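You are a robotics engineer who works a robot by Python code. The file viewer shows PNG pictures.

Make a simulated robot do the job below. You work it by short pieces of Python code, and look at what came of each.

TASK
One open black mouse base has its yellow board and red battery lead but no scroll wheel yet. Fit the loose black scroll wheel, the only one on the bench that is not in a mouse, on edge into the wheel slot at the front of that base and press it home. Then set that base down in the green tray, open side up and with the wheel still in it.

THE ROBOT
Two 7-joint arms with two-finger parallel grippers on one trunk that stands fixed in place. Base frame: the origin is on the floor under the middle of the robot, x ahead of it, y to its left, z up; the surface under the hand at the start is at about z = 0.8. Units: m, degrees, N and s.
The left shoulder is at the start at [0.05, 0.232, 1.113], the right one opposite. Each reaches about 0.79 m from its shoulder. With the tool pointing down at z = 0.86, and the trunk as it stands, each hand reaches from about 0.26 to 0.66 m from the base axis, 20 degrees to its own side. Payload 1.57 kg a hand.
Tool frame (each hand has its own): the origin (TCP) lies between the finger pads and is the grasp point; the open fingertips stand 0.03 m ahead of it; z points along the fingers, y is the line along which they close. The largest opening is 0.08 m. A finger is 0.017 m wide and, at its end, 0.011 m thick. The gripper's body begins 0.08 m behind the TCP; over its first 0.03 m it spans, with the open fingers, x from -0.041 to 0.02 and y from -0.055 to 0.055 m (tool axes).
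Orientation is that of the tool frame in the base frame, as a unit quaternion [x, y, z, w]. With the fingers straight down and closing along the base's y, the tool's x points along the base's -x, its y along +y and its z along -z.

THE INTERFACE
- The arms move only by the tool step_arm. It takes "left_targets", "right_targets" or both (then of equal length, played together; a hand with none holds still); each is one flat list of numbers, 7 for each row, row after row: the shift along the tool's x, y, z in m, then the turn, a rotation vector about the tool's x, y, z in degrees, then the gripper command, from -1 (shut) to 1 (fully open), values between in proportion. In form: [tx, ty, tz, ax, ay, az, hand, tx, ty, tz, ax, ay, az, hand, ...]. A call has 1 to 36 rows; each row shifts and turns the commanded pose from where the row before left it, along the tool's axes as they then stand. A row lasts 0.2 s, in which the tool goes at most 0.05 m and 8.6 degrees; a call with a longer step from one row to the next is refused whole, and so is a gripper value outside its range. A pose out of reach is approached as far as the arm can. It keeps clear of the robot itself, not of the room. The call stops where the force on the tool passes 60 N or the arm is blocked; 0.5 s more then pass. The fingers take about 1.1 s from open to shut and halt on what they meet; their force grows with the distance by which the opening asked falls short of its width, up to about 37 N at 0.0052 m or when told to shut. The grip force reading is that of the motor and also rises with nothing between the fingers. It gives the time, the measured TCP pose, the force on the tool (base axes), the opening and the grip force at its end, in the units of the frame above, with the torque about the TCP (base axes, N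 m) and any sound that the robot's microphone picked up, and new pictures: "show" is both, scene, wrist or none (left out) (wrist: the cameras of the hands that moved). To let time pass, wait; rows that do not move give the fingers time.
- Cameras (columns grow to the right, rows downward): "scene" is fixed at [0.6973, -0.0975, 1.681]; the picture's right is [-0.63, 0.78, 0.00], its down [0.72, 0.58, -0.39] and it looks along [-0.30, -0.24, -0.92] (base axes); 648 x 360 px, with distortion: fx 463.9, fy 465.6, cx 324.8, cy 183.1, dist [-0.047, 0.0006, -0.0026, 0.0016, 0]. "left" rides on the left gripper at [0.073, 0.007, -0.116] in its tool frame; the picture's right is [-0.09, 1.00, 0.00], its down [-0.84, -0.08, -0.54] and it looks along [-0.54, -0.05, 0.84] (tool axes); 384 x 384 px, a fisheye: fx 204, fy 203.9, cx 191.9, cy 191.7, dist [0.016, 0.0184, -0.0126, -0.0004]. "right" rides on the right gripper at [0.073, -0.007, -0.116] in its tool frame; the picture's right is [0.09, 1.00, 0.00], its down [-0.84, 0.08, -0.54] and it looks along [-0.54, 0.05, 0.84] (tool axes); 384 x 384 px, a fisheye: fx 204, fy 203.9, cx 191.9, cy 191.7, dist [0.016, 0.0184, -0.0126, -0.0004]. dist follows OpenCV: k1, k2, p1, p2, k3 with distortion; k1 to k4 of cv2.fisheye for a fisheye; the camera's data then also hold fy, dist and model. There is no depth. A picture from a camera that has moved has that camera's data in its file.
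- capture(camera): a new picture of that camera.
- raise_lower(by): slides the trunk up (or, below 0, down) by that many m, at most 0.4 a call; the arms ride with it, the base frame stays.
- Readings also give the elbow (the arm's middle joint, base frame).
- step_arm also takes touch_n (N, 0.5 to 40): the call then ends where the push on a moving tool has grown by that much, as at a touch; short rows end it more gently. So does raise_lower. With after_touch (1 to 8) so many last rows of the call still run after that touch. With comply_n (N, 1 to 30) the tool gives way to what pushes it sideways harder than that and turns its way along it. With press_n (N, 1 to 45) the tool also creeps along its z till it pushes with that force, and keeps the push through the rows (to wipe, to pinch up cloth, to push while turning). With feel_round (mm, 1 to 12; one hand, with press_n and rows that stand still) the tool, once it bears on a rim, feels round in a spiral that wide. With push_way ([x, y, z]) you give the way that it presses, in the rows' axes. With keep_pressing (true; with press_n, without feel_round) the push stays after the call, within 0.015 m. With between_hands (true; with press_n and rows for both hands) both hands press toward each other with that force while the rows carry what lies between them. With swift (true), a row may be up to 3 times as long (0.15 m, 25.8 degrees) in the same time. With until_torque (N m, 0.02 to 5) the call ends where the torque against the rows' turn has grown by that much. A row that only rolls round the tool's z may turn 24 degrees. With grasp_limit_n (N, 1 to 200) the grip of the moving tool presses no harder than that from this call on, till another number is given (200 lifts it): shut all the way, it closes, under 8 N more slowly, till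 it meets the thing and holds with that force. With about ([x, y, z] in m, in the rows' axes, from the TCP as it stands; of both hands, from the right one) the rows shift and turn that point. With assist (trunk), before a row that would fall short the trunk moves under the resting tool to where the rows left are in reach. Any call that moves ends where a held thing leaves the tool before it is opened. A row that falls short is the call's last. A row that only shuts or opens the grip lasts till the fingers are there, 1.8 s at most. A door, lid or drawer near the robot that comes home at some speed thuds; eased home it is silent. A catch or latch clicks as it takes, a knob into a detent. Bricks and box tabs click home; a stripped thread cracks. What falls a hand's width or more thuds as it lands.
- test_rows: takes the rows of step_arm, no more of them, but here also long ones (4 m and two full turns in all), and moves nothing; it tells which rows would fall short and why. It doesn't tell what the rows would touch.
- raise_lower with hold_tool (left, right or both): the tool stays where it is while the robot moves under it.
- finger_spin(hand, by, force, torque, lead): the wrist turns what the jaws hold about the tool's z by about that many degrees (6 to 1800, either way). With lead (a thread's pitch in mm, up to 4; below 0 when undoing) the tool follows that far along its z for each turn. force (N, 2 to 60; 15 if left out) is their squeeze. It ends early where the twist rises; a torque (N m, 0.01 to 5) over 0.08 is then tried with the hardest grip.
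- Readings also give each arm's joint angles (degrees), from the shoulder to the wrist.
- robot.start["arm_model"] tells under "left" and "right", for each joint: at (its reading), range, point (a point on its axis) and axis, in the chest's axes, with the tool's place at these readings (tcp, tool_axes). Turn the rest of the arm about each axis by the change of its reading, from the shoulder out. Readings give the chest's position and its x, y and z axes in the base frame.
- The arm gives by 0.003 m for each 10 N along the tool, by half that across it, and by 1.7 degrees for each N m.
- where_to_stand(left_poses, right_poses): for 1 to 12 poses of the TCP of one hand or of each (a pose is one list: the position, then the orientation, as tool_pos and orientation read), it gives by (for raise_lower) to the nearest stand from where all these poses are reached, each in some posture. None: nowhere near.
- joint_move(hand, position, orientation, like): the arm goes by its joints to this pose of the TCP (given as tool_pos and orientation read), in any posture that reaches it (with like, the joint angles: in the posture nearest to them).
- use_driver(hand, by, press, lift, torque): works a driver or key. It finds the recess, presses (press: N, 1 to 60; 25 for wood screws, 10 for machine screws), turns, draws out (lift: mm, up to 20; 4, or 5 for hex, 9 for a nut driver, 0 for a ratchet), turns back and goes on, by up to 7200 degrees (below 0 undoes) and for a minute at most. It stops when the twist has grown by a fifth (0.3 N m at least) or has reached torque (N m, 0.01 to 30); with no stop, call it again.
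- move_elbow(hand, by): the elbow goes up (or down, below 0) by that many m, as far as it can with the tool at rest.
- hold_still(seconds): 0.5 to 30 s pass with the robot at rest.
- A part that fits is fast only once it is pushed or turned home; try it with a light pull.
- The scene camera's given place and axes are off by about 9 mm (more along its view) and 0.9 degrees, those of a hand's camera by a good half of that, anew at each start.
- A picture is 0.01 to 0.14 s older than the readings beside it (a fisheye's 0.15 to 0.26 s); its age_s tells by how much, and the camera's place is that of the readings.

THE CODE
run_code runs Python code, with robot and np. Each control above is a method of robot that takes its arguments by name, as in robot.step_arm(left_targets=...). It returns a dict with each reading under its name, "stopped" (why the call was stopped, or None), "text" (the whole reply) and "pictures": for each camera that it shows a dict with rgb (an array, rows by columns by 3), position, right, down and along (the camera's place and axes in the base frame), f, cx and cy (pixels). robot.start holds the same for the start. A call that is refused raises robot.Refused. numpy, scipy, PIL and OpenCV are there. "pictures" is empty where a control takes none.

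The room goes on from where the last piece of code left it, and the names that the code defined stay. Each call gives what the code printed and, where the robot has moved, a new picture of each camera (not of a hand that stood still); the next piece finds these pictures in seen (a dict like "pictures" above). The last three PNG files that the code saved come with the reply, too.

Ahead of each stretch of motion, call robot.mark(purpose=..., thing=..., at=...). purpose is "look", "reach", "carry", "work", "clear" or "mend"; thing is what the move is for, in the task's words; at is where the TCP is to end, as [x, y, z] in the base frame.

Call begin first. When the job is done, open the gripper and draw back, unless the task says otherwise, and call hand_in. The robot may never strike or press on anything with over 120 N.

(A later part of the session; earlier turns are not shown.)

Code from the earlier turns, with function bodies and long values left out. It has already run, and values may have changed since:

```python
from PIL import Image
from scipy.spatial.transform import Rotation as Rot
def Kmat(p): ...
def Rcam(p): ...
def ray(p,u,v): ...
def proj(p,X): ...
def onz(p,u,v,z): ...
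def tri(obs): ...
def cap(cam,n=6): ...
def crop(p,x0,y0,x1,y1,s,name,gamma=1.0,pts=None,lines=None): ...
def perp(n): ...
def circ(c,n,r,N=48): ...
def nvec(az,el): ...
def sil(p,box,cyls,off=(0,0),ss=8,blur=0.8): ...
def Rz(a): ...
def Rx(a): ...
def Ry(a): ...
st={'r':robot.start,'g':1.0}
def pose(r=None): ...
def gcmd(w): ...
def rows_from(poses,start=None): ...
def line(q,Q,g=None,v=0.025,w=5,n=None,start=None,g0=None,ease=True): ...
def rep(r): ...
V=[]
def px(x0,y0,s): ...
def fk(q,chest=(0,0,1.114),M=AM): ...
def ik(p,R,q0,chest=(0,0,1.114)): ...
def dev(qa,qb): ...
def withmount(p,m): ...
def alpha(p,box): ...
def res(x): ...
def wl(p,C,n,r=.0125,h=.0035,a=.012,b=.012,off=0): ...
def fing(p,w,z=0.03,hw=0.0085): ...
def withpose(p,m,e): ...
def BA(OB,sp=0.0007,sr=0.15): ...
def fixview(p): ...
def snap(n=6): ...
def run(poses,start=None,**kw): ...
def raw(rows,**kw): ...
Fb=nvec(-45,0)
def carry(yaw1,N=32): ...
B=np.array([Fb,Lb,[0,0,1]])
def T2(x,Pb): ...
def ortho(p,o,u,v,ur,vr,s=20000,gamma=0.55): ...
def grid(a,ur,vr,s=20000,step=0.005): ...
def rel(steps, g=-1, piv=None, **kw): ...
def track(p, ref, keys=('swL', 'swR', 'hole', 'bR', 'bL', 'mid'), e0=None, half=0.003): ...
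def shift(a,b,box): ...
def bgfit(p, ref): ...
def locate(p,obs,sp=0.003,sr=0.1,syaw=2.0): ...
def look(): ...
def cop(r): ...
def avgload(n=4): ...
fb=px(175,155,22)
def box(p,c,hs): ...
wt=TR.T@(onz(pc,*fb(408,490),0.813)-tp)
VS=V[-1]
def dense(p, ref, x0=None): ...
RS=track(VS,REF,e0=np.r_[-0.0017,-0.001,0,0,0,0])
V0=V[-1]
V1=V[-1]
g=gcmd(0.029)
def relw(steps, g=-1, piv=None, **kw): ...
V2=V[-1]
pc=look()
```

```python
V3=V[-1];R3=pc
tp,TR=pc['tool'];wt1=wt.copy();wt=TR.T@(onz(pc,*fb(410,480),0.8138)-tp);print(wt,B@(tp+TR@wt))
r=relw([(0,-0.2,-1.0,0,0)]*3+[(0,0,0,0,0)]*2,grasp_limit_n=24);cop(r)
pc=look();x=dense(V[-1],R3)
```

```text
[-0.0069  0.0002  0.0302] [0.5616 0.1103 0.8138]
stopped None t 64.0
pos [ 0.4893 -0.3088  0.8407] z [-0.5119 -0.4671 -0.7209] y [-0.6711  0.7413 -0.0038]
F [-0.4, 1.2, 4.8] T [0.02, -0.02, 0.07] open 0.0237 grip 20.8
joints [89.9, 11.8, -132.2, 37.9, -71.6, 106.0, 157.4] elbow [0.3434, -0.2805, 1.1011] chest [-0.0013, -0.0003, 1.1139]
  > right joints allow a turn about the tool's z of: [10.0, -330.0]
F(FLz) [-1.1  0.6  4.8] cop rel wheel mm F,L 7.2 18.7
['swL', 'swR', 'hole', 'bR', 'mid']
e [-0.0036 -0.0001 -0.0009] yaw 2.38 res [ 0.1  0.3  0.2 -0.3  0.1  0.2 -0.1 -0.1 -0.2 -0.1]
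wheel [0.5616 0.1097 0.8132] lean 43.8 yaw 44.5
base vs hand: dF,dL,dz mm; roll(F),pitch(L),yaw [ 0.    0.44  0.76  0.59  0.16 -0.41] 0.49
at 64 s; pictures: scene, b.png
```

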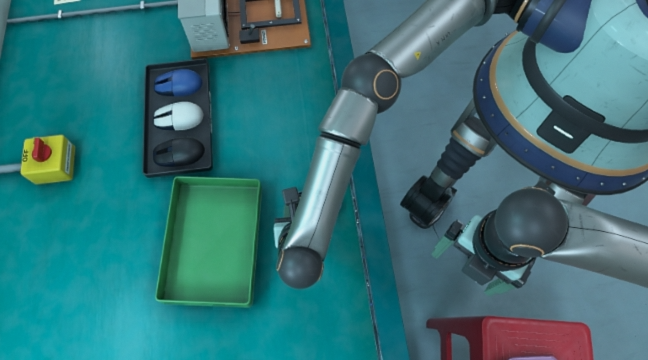

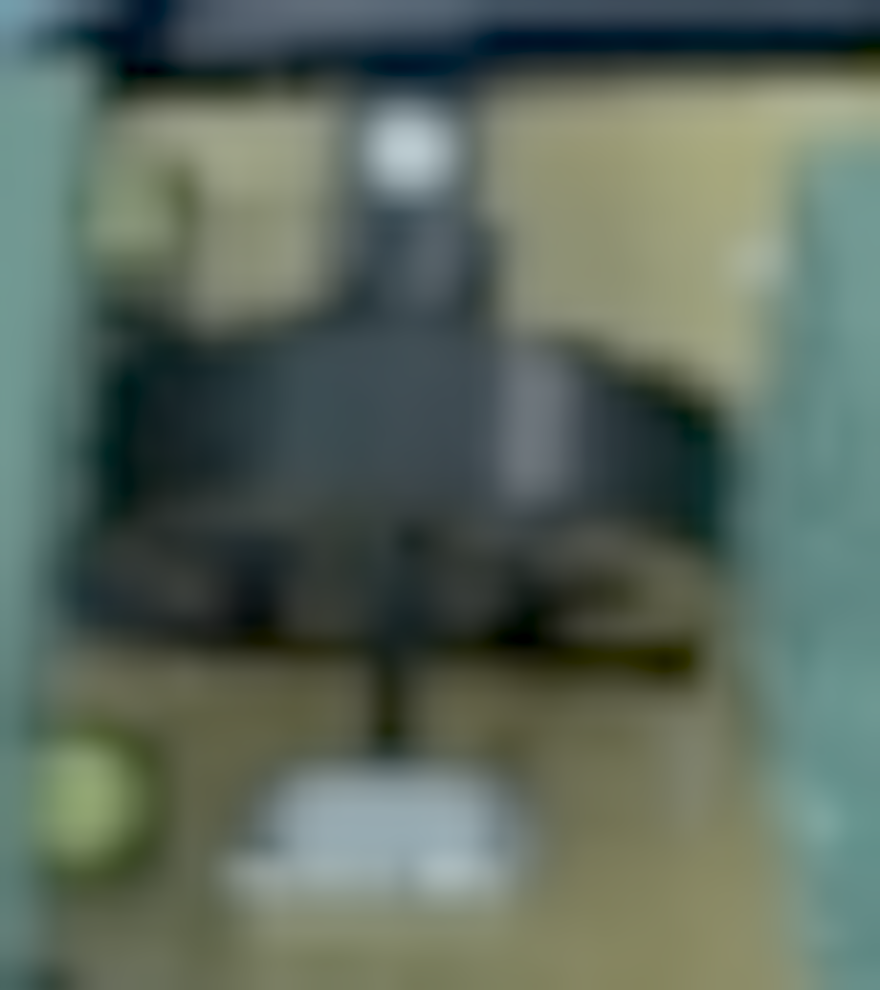

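```python
r=relw([(0,0.2,-1.0,0,0)]*4+[(0,0,0,0,0)]*3);cop(r)
pc=look();x=dense(V[-1],R3);Image.open('b.png').save('a.png');R4=pc;V4=V[-1]
```

```text
stopped None t 65.5
pos [ 0.4896 -0.3089  0.839 ] z [-0.5145 -0.4708 -0.7167] y [-0.6697  0.7426 -0.007 ]
F [0.8, 1.5, 11.4] T [-0.09, 0.09, -0.01] open 0.0237 grip 20.7
joints [89.4, 11.3, -132.3, 36.9, -71.8, 106.3, 157.1] elbow [0.3431, -0.2747, 1.0969] chest [-0.0018, 0.0001, 1.1139]
  > right joints allow a turn about the tool's z of: [10.0, -330.0]
  > heard: pop
F(FLz) [-0.5  1.6 11.4] cop rel wheel mm F,L 2.0 1.2
['swL', 'swR', 'hole', 'bR', 'bL', 'mid']
e [-0.0034  0.0012 -0.0005] yaw 3.05 res [ 0.1  0.4  0.4 -0.2  0.1  0.2 -0.1 -0.1 -0.   0.  -0.5 -0.3]
wheel [0.5618 0.1098 0.8123] lean 44.2 yaw 45.1
base vs hand: dF,dL,dz mm; roll(F),pitch(L),yaw [-0.3   0.1   0.31  0.74  1.06 -1.1 ] 0.59
at 66 s; pictures: scene, b.png, a.png
```

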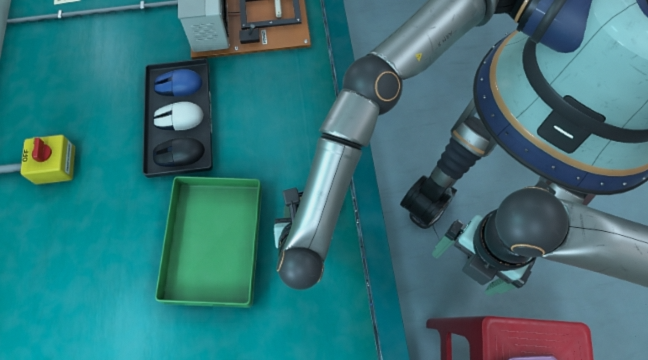

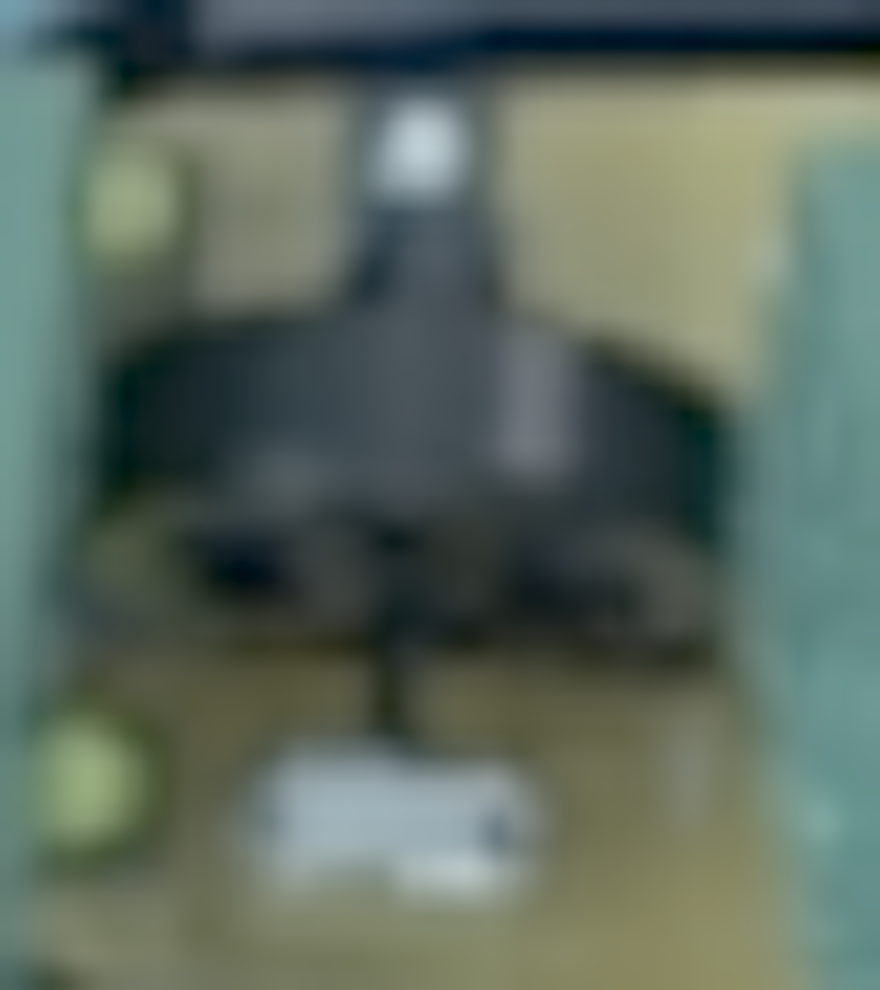

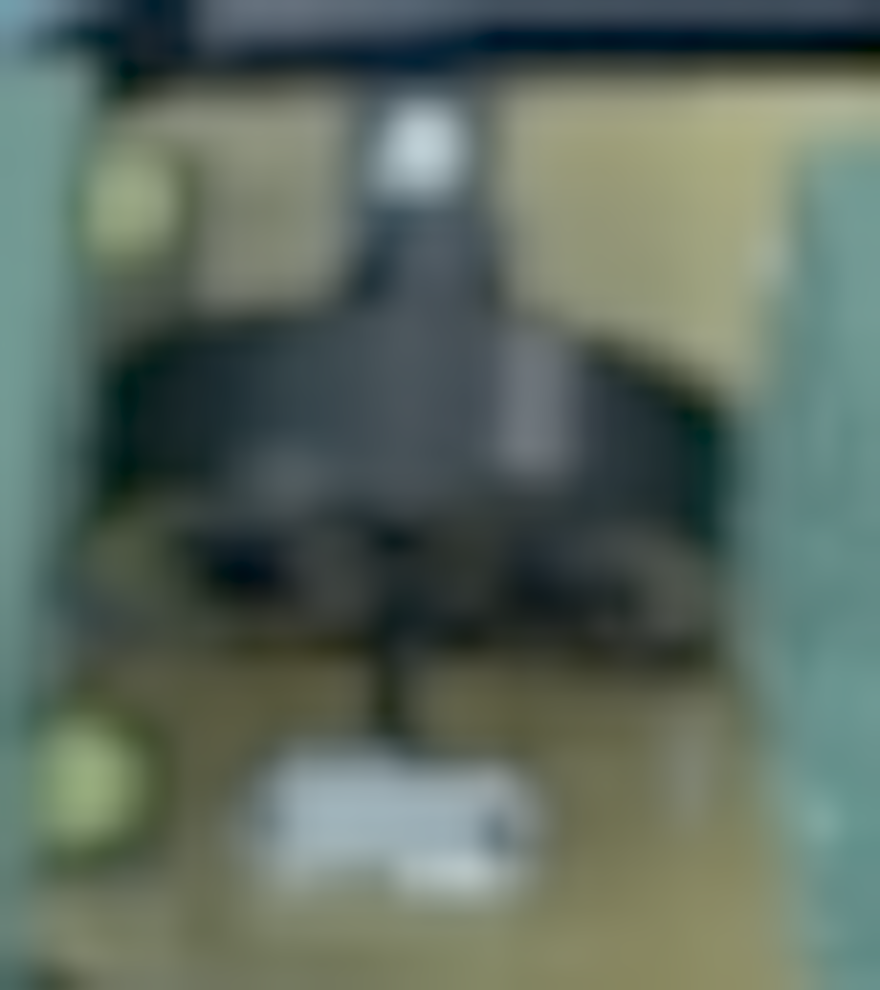

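```python
r=relw([(0,0.1,1.5,0,0)]*4+[(0,0,0,0,0)]*2);print(r['right_contact_force'])
pc=look();x=dense(V[-1],R3);Image.open('b.png').save('a.png');R5=pc;V5=V[-1]
```

```text
stopped None t 66.8
pos [ 0.4901 -0.3076  0.84  ] z [-0.5163 -0.4622 -0.7209] y [-0.6681  0.7441  0.0014]
F [0.3, -0.9, 0.8] T [-0.04, -0.02, -0.01] open 0.0237 grip 21.1
joints [89.8, 11.6, -132.1, 37.6, -71.5, 106.2, 157.3] elbow [0.3438, -0.2775, 1.0987] chest [-0.0012, -0.0005, 1.1138]
  > right joints allow a turn about the tool's z of: [10.0, -330.0]
[0.3, -0.9, 0.8]
['swL', 'swR', 'hole', 'bR', 'bL', 'mid']
e [-0.0034 -0.0006 -0.0003] yaw 3.1 res [ 0.   0.3  0.3 -0.1  0.   0.1 -0.2 -0.1  0.2  0.1 -0.4 -0.4]
wheel [0.5617 0.1102 0.8134] lean 43.9 yaw 45.1
base vs hand: dF,dL,dz mm; roll(F),pitch(L),yaw [-0.42 -0.01 -0.31 -0.38 -0.13 -0.8 ] 0.55
at 67 s; pictures: scene, b.png, a.png
```

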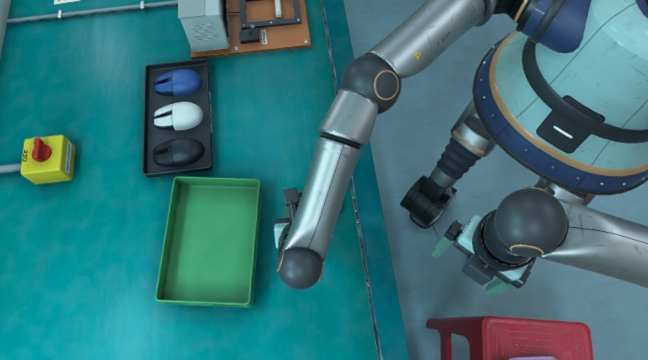

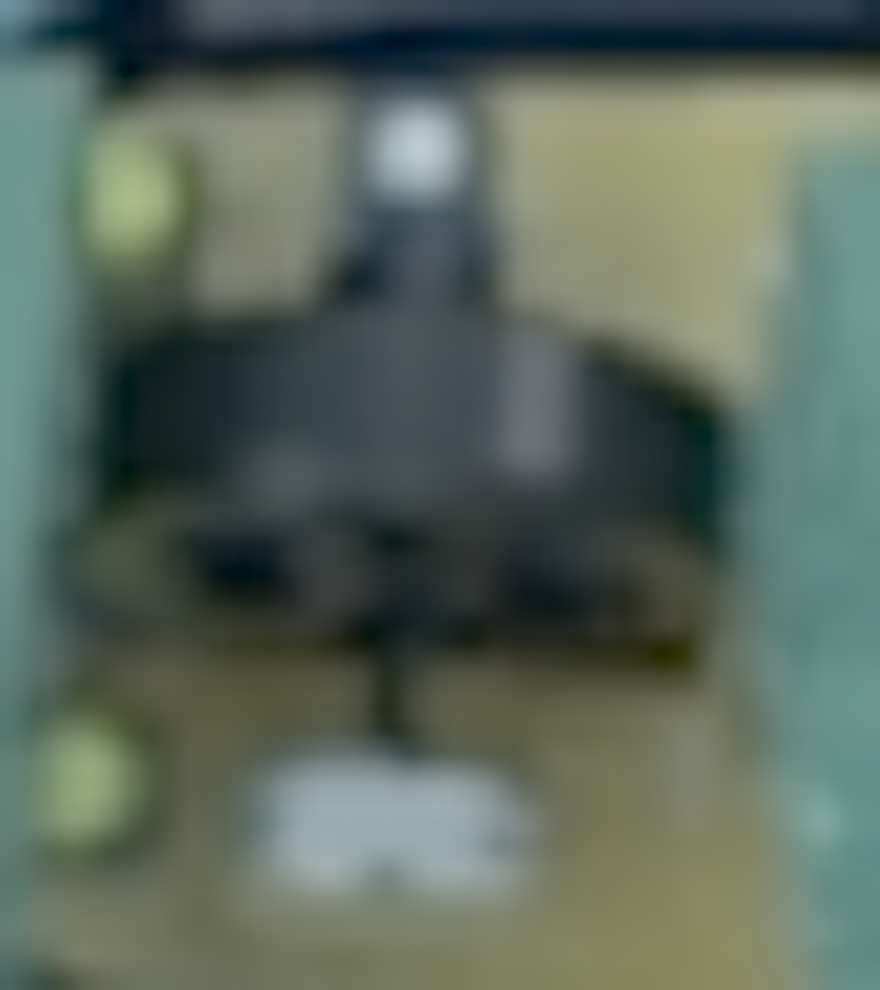

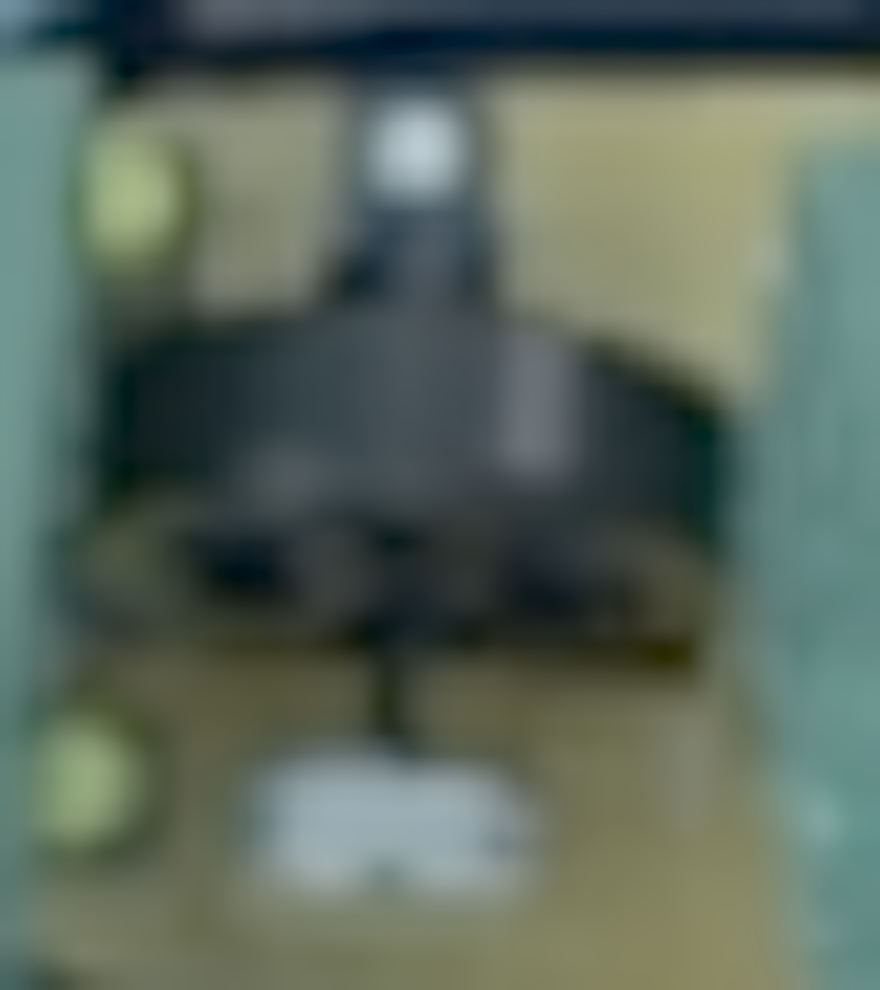

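```python
r=relw([(0,-0.3,0.5,0,0)]+[(0,-1.0,0,0,0)]*3+[(0,0,0,0,0)]*2);print(r['right_contact_force'])
pc=look();x=dense(V[-1],R5,np.r_[0,1.5,0,0,0,0])
for bx_ in [(186,188,201,200),(262,162,284,210),(92,92,122,125)]: print(shift(V5,V[-1],bx_))
```

```text
stopped None t 68.1
pos [ 0.4864 -0.3108  0.8408] z [-0.5143 -0.4623 -0.7223] y [-0.6696  0.7428  0.0014]
F [0.5, -1.1, -0.7] T [0.01, -0.02, -0.04] open 0.0237 grip 20.5
joints [90.5, 12.8, -132.1, 39.9, -71.5, 105.7, 158.3] elbow [0.3409, -0.2811, 1.1018] chest [-0.0011, -0.0005, 1.1139]
  > right joints allow a turn about the tool's z of: [10.0, -330.0]
[0.5, -1.1, -0.7]
['swL', 'swR', 'hole', 'bR', 'bL', 'mid']
e [-0.0012  0.002  -0.0011] yaw 3.09 res [ 0.1  0.1  0.4 -0.   0.2 -0.1 -0.1 -0.1 -0.1  0.1 -0.5 -0.1]
wheel [0.5617 0.1095 0.813 ] lean 43.7 yaw 45.2
base vs hand: dF,dL,dz mm; roll(F),pitch(L),yaw [ 0.13  0.3   0.91  1.1   0.08 -0.2 ] 0.41
[0.0022 0.1854]
[0.3411 0.5191]
[-0.8225  4.0932]
at 68 s; pictures: scene, right, b.png
```

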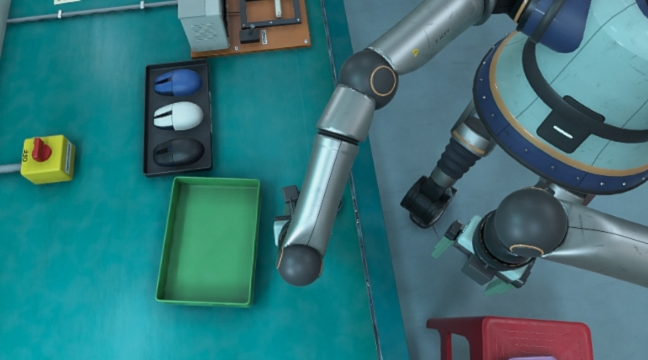

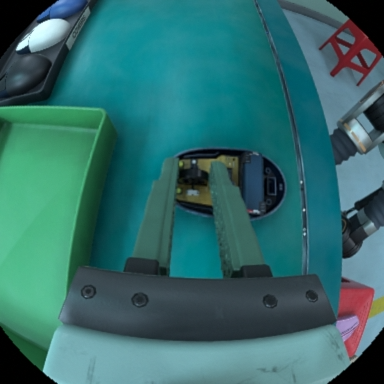

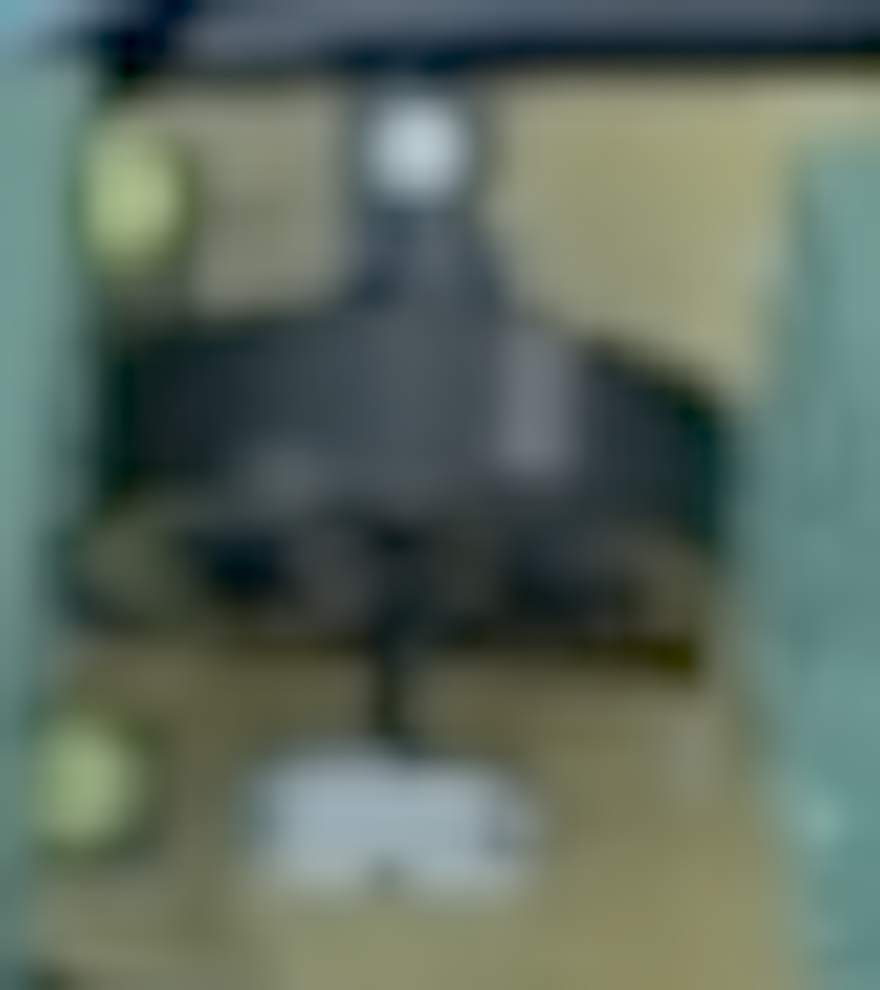

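```python
V6=V[-1];R6=pc
r=relw([(0,0,1.7,0,0)]*3+[(0,0,0,0,0)]*2);print(r['right_contact_force'])
p=snap(8);x=dense(p,R6);x=dense(p,R6,np.r_[0,0,-1,3,-3,0])
for bx_ in [(186,188,201,200),(262,162,284,210),(92,92,122,125),(185,165,205,182)]: print(shift(V6,p,bx_))
crop(p,175,155,215,200,22,'b.png',0.55)
a=crop(V6,160,130,300,230,7,'c.png',0.7);b=crop(p,160,130,300,230,7,'c.png',0.7)
Image.fromarray(np.vstack([a,b])).save('c.png')
```

```text
stopped None t 69.2
pos [ 0.4864 -0.3105  0.8458] z [-0.5143 -0.4623 -0.7223] y [-0.6696  0.7428  0.0014]
F [0.1, 0.4, 0.5] T [0.02, -0.01, 0.0] open 0.0237 grip 21.3
joints [91.4, 13.4, -132.0, 41.3, -71.4, 106.0, 158.7] elbow [0.3402, -0.2844, 1.1065] chest [-0.0011, -0.0005, 1.1139]
  > right joints allow a turn about the tool's z of: [10.0, -330.0]
[0.1, 0.4, 0.5]
base vs hand: dF,dL,dz mm; roll(F),pitch(L),yaw [ 0.29 -0.01 -0.85 -0.18 -4.13 -0.16] 1.28
base vs hand: dF,dL,dz mm; roll(F),pitch(L),yaw [ 0.29 -0.01 -0.84 -0.15 -4.14 -0.16] 1.28
[0.1059 0.3123]
[-3.6833  1.1021]
[1.4678 4.4021]
[-0.559   0.0494]
at 69 s; pictures: scene, right, b.png, c.png
```

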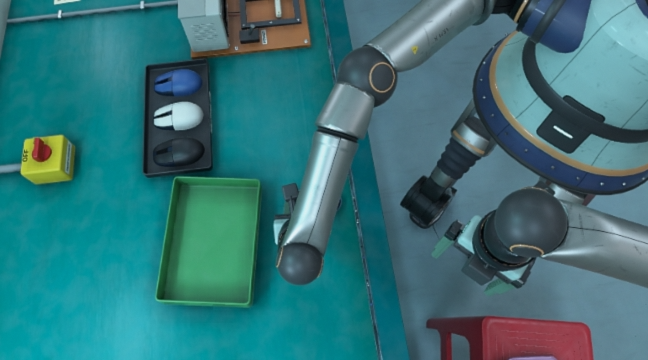

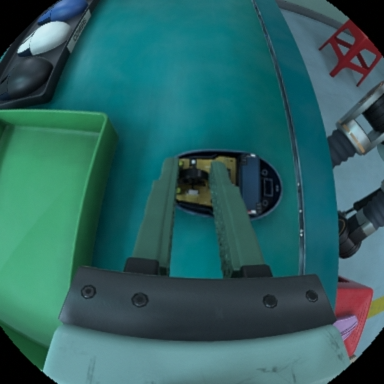

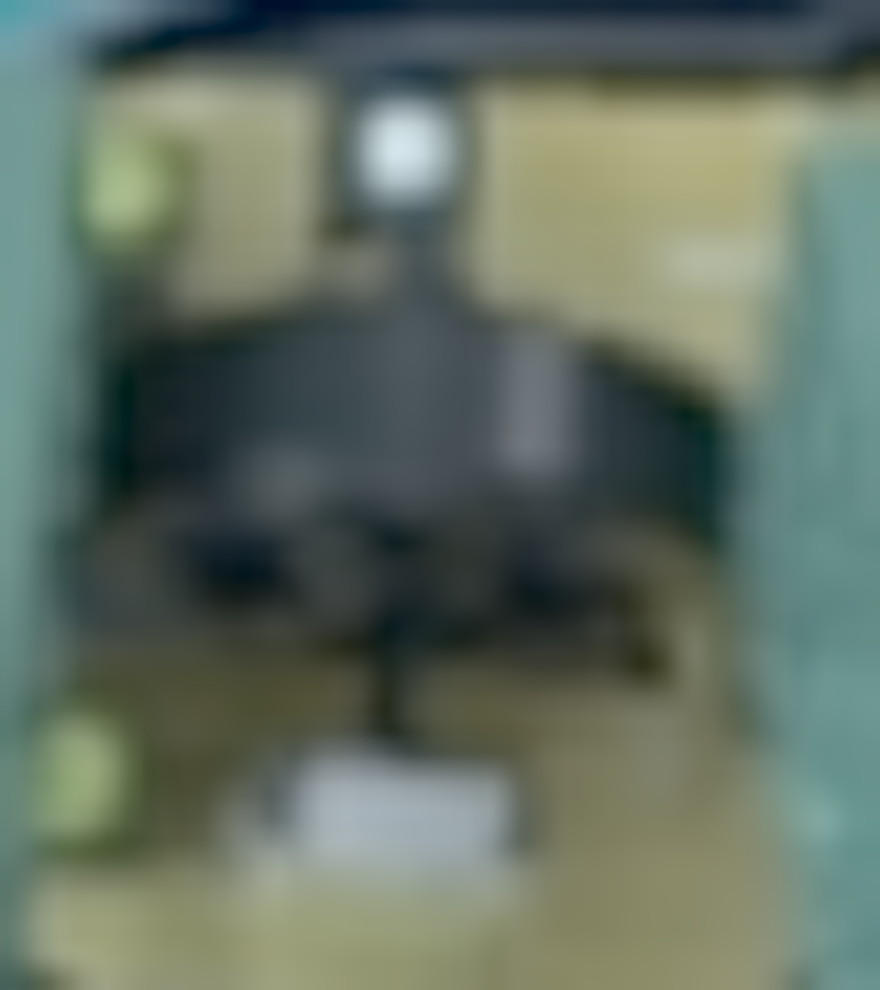

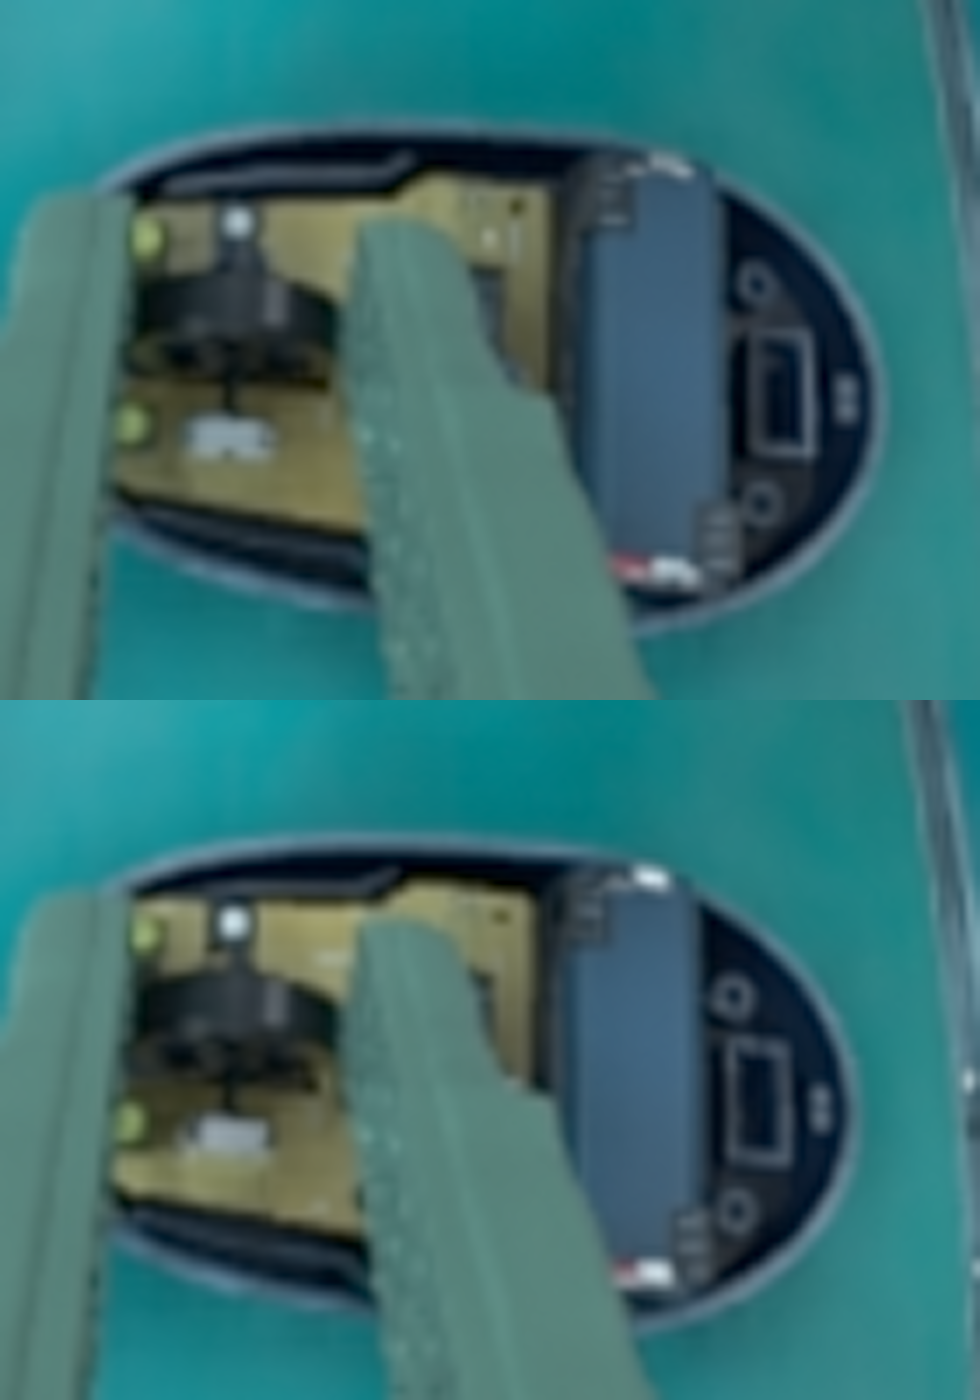

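```python
r=relw([(0,0,-1.9,0,0)]*3+[(0,0,-1.0,0,0)]+[(0,-1.0,0,0,0)]*3+[(0,0,0,0,0)]*3);cop(r)
pc=look();x=dense(V[-1],R6,np.r_[0,1,0,0,0,0])
for bx_ in [(186,188,201,200),(262,162,284,210),(92,92,122,125)]: print(shift(V6,V[-1],bx_))
```

```text
stopped None t 71.3
pos [ 0.4861 -0.3122  0.8396] z [-0.5122 -0.4636 -0.7231] y [-0.6703  0.7421 -0.001 ]
F [-0.3, 1.1, 3.0] T [0.03, -0.04, 0.03] open 0.0237 grip 20.4
joints [90.8, 13.5, -132.0, 41.2, -71.6, 105.4, 158.8] elbow [0.3395, -0.2866, 1.1024] chest [-0.0012, -0.0003, 1.1139]
  > right joints allow a turn about the tool's z of: [10.0, -330.0]
  > heard: snap
F(FLz) [-1.   0.6  3. ] cop rel wheel mm F,L 12.1 27.3
['swL', 'swR', 'hole', 'bR', 'bL', 'mid']
e [-0.0001  0.0036  0.0003] yaw 3.13 res [ 0.1  0.2  0.1 -0.1  0.1  0.3 -0.   0.   0.2 -0.  -0.5 -0.3]
wheel [0.5616 0.1098 0.813 ] lean 43.7 yaw 45.2
base vs hand: dF,dL,dz mm; roll(F),pitch(L),yaw [ 0.18  0.19 -0.47 -0.99  0.29 -0.07] 0.35
[-0.5752  0.398 ]
[-0.1154  0.1097]
[-0.9974  2.0126]
at 71 s; pictures: scene, right, b.png
```

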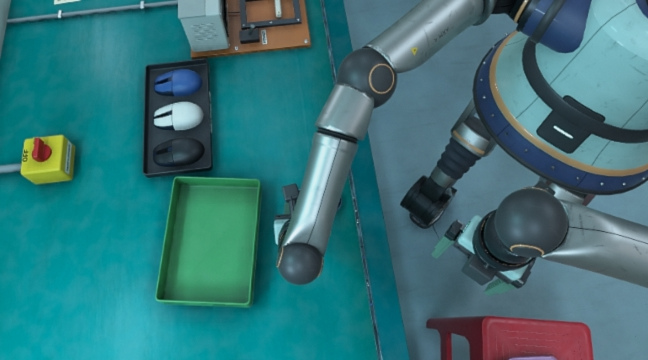

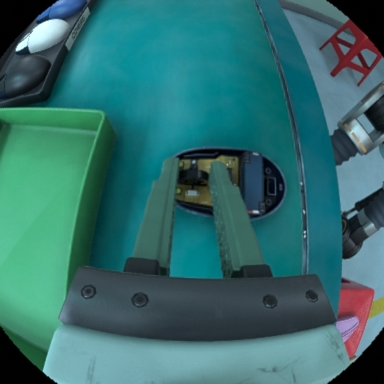

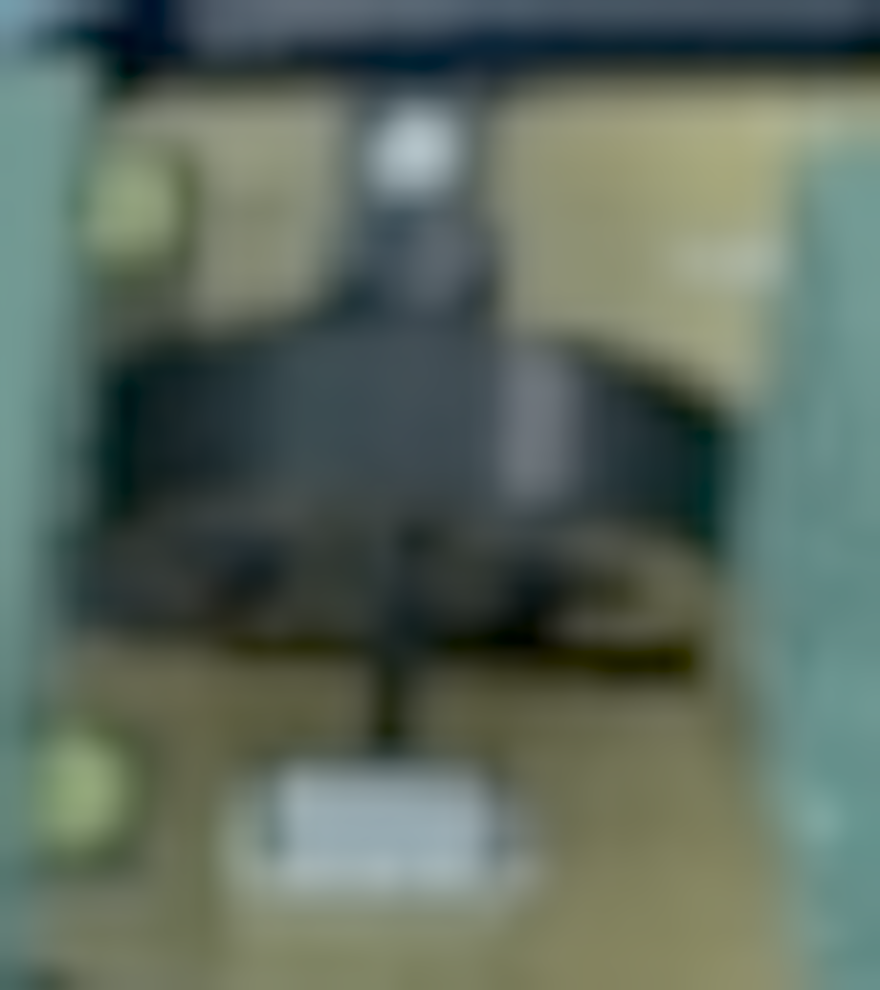

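```python
V7=V[-1];R7=pc
avgload(2)
ims=[crop(q,178,158,212,200,10,'a.png',0.5) for q in (V[V.index(VS)-1] if False else V[[i for i,v in enumerate(V) if v is VS][0]-1],VS,V0,V1,V2,V3,V6,V7)]
Image.fromarray(np.vstack([np.hstack(ims[:4]),np.hstack(ims[4:])])).save('a.png')
for nm,q in dict(V2=V2,V3=V3,V4=V4,V6=V6,V7=V7).items(): print(nm,'top',shift(V3,q,(197,167,204,180)),'rear end',shift(V3,q,(204,169,209,179)))
print(r['text'])
```

```text
[[0.03, -0.04, 0.03], [-0.02, -0.04, 0.0], [0.01, -0.02, -0.02]]
F(FLz) [-0.2  0.6  3. ] cop rel wheel mm F,L 9.0 19.8
V2 top [-0.1112  0.0394] rear end [-0.026  -0.0045]
V3 top [0. 0.] rear end [0. 0.]
V4 top [ 0.206  -0.4898] rear end [ 0.0269 -0.3219]
V6 top [ 0.1726 -0.4881] rear end [ 0.0489 -0.3571]
V7 top [ 0.1122 -0.0572] rear end [ 0.0797 -0.05  ]
clock: 71.3
left_tool_pos: [0.4554, -0.0155, 1.0211]
left_orientation: [0.0, 1.0, 0.0, 0.001]
left_contact_force: [0.0, -0.2, -0.3]
left_mean force: [0.45, 0.15, 0.12]
left_wrist_torque: [-0.01, 0.03, -0.04]
left_opening: 0.0799
left_finger_force: 0.0
left_joint angles: [106.8, 5.5, -91.0, 72.9, -74.2, 95.5, -112.0]
left_elbow: [0.3308, 0.2379, 1.1996]
right_tool_pos: [0.4861, -0.3122, 0.8396]
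right_orientation: [-0.333, 0.866, -0.134, -0.347]
right_contact_force: [-0.3, 1.1, 3.0]
right_mean force: [0.61, 0.6, 2.74]
right_wrist_torque: [0.03, -0.04, 0.03]
right_opening: 0.0237
right_finger_force: 20.4
right_joint angles: [90.8, 13.5, -132.0, 41.2, -71.6, 105.4, 158.8]
right_elbow: [0.3395, -0.2866, 1.1024]
right joints allow a turn about the tool's z of: [10.0, -330.0]
trunk travel left (down, up): [-0.282, 0.161]
chest position: [-0.0012, -0.0003, 1.1139]
chest axes: [[1.0, 0.0, 0.0001], [0.0, 1.0, -0.0002], [-0.0001, 0.0002, 1.0]]
heard: snap
at 72 s; pictures: scene, a.png
```

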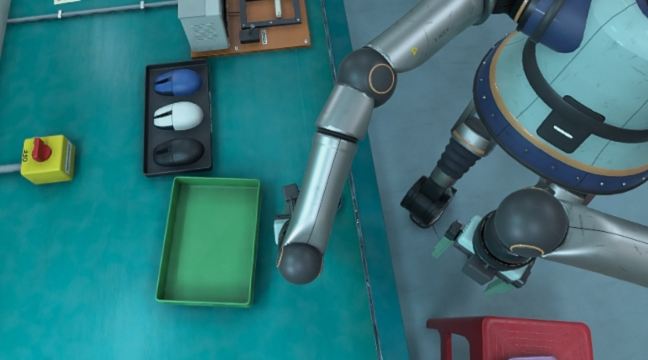

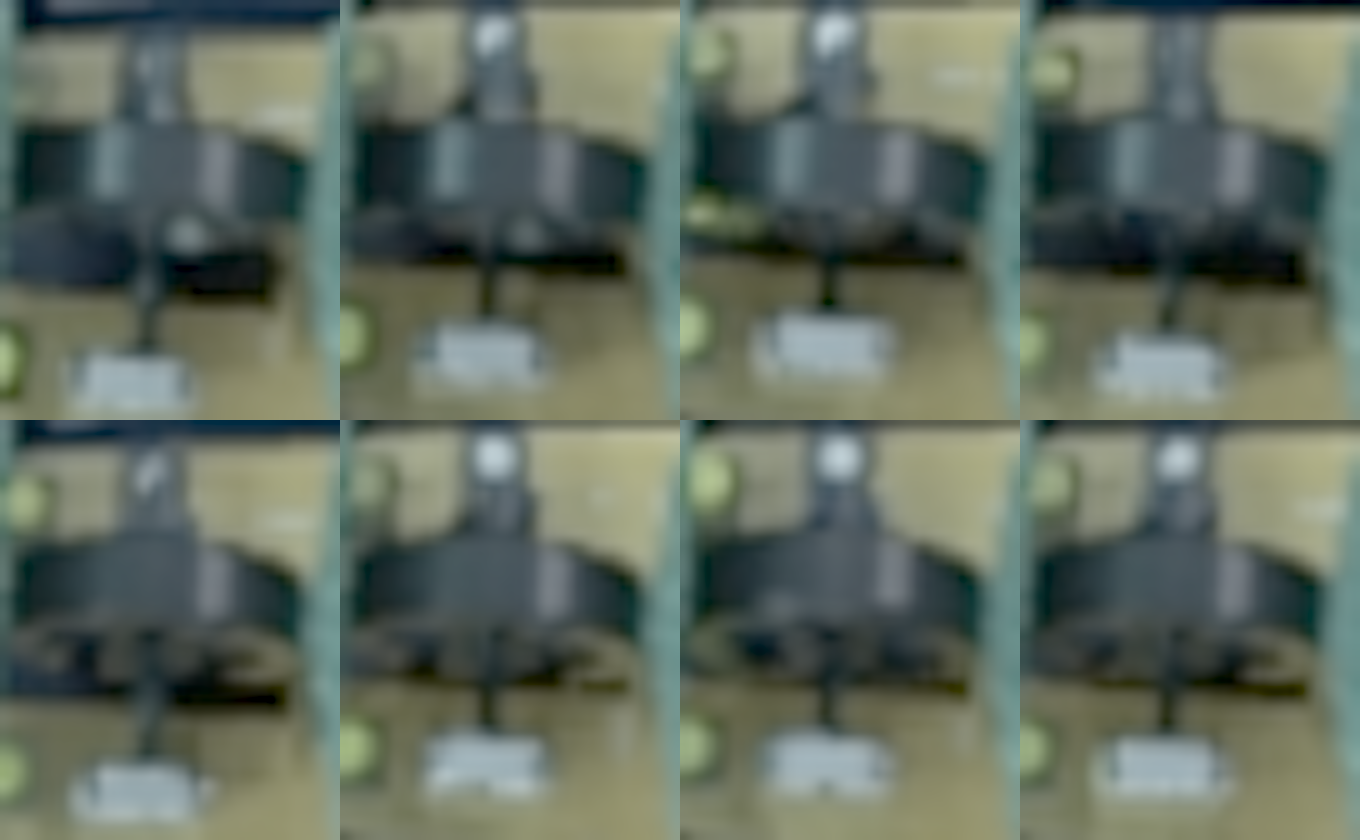

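```python
r=relw([(0,0.4,1.6,0,0)]+[(0,0,1.7,0,0)]*3+[(0,0,0,0,0)]*2);print(r['right_mean force'])
p=snap(8);x=dense(p,R7);x=dense(p,R7,np.r_[0,0,-1,3,-3,0])
for bx_ in [(186,188,201,200),(262,162,284,210),(92,92,122,125),(197,167,204,180)]: print(shift(V7,p,bx_))
crop(p,175,155,215,200,22,'b.png',0.55)
a=crop(V7,160,130,300,230,7,'c.png',0.7);b=crop(p,160,130,300,230,7,'c.png',0.7)
Image.fromarray(np.vstack([a,b])).save('c.png')
```

```text
stopped None t 73.6
pos [ 0.4849 -0.3137  0.8459] z [-0.5143 -0.4623 -0.7223] y [-0.6696  0.7428  0.0014]
F [-0.4, -0.5, 0.2] T [-0.01, 0.02, 0.01] open 0.0237 grip 20.1
joints [91.7, 14.1, -131.9, 42.5, -71.5, 105.7, 159.2] elbow [0.3394, -0.288, 1.1072] chest [-0.0011, -0.0005, 1.1139]
  > right joints allow a turn about the tool's z of: [10.0, -330.0]
[-0.15, 0.09, 0.03]
base vs hand: dF,dL,dz mm; roll(F),pitch(L),yaw [-0.01  1.11  0.3   2.94 -3.1   0.55] 0.73
base vs hand: dF,dL,dz mm; roll(F),pitch(L),yaw [-0.01  1.09  0.23  2.93 -3.05  0.53] 0.73
[0.6692 1.0285]
[-2.2855  1.9876]
[1.8939 4.7576]
[ 0.0512 -0.0227]
at 74 s; pictures: scene, right, b.png, c.png
```

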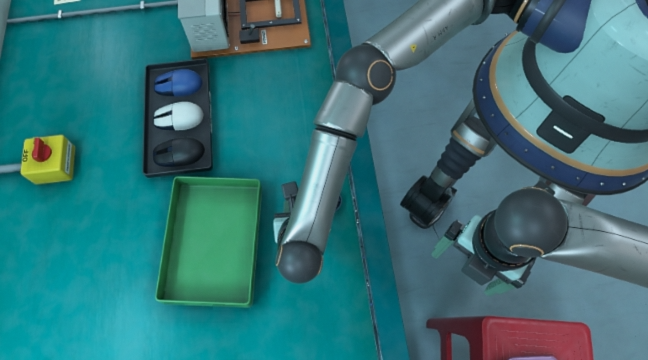

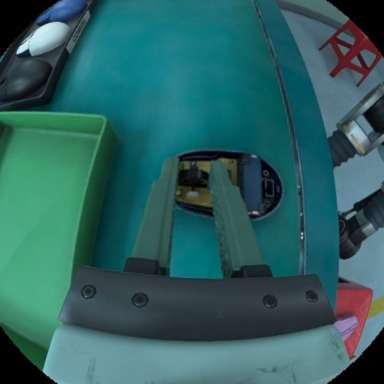

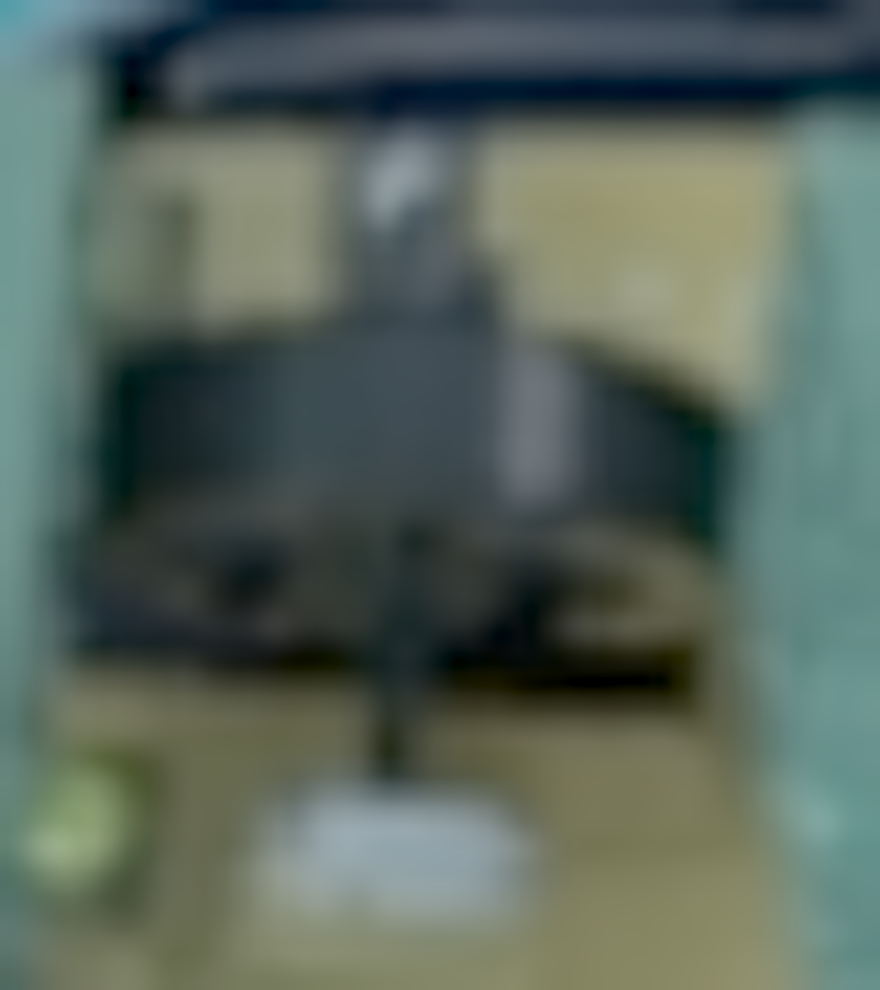

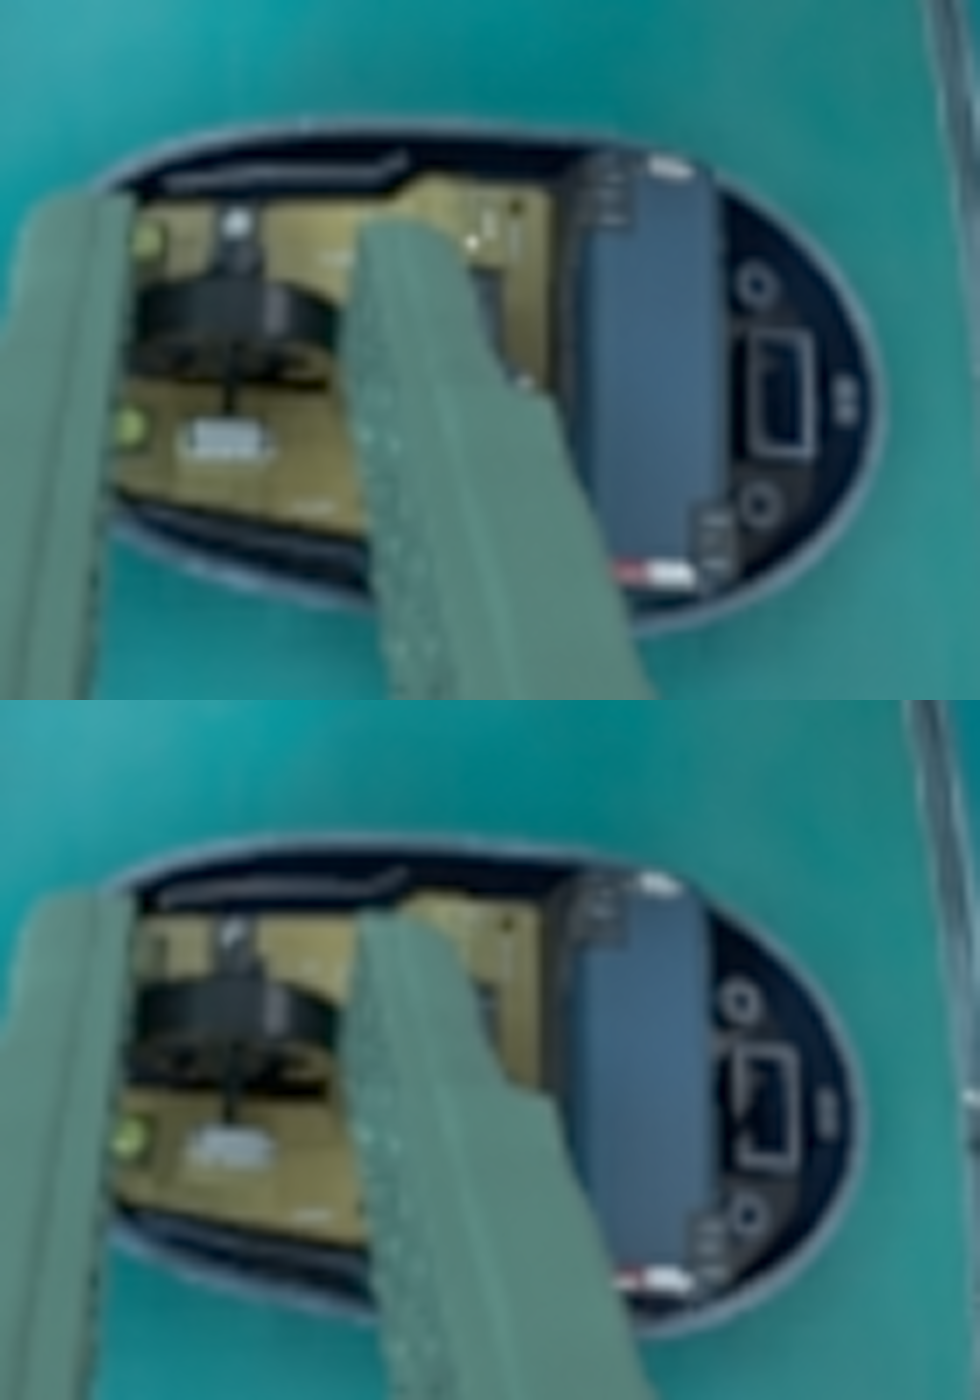

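```python
def cop(r):
    F=B@np.array(r.get('right_mean force',r['right_contact_force']));T=B@np.array(r['right_wrist_torque']);w=B@(pose(r)[1]@wt);Tw=T-np.cross(w,F)
    print('F(FLz)',F.round(1),'T about wheel',Tw.round(3))
r=relw([(0,0.3,-1.6,0,0)]*3+[(0,0.8,0,0,0)]+[(0,0,-1.0,0,0)]*2+[(0,0,0,0,0)]*2);cop(r)
pc=look();x=dense(V[-1],R7)
```

```text
stopped None t 75.3
pos [ 0.4875 -0.3108  0.8402] z [-0.5142 -0.4635 -0.7217] y [-0.6688  0.7434 -0.001 ]
F [-1.0, 0.6, 4.5] T [-0.03, 0.04, 0.0] open 0.0237 grip 20.6
joints [90.2, 12.7, -132.0, 39.4, -71.7, 105.9, 158.0] elbow [0.3416, -0.2831, 1.1021] chest [-0.0015, -0.0003, 1.1139]
  > right joints allow a turn about the tool's z of: [10.0, -330.0]
F(FLz) [-0.7 -1.9  4.2] T about wheel [ 0.069 -0.015  0.008]
['swL', 'swR', 'hole', 'bR', 'bL', 'mid']
e [-0.0014  0.0016 -0.0002] yaw 1.8 res [ 0.2  0.1  0.   0.  -0.1  0.1  0.  -0.   0.1  0.1 -0.2 -0.3]
wheel [0.5616 0.1092 0.8126] lean 43.9 yaw 43.9
base vs hand: dF,dL,dz mm; roll(F),pitch(L),yaw [-0.02  0.67  0.78 -0.1  -0.34  1.56] 0.38
at 75 s; pictures: scene, right, b.png
```

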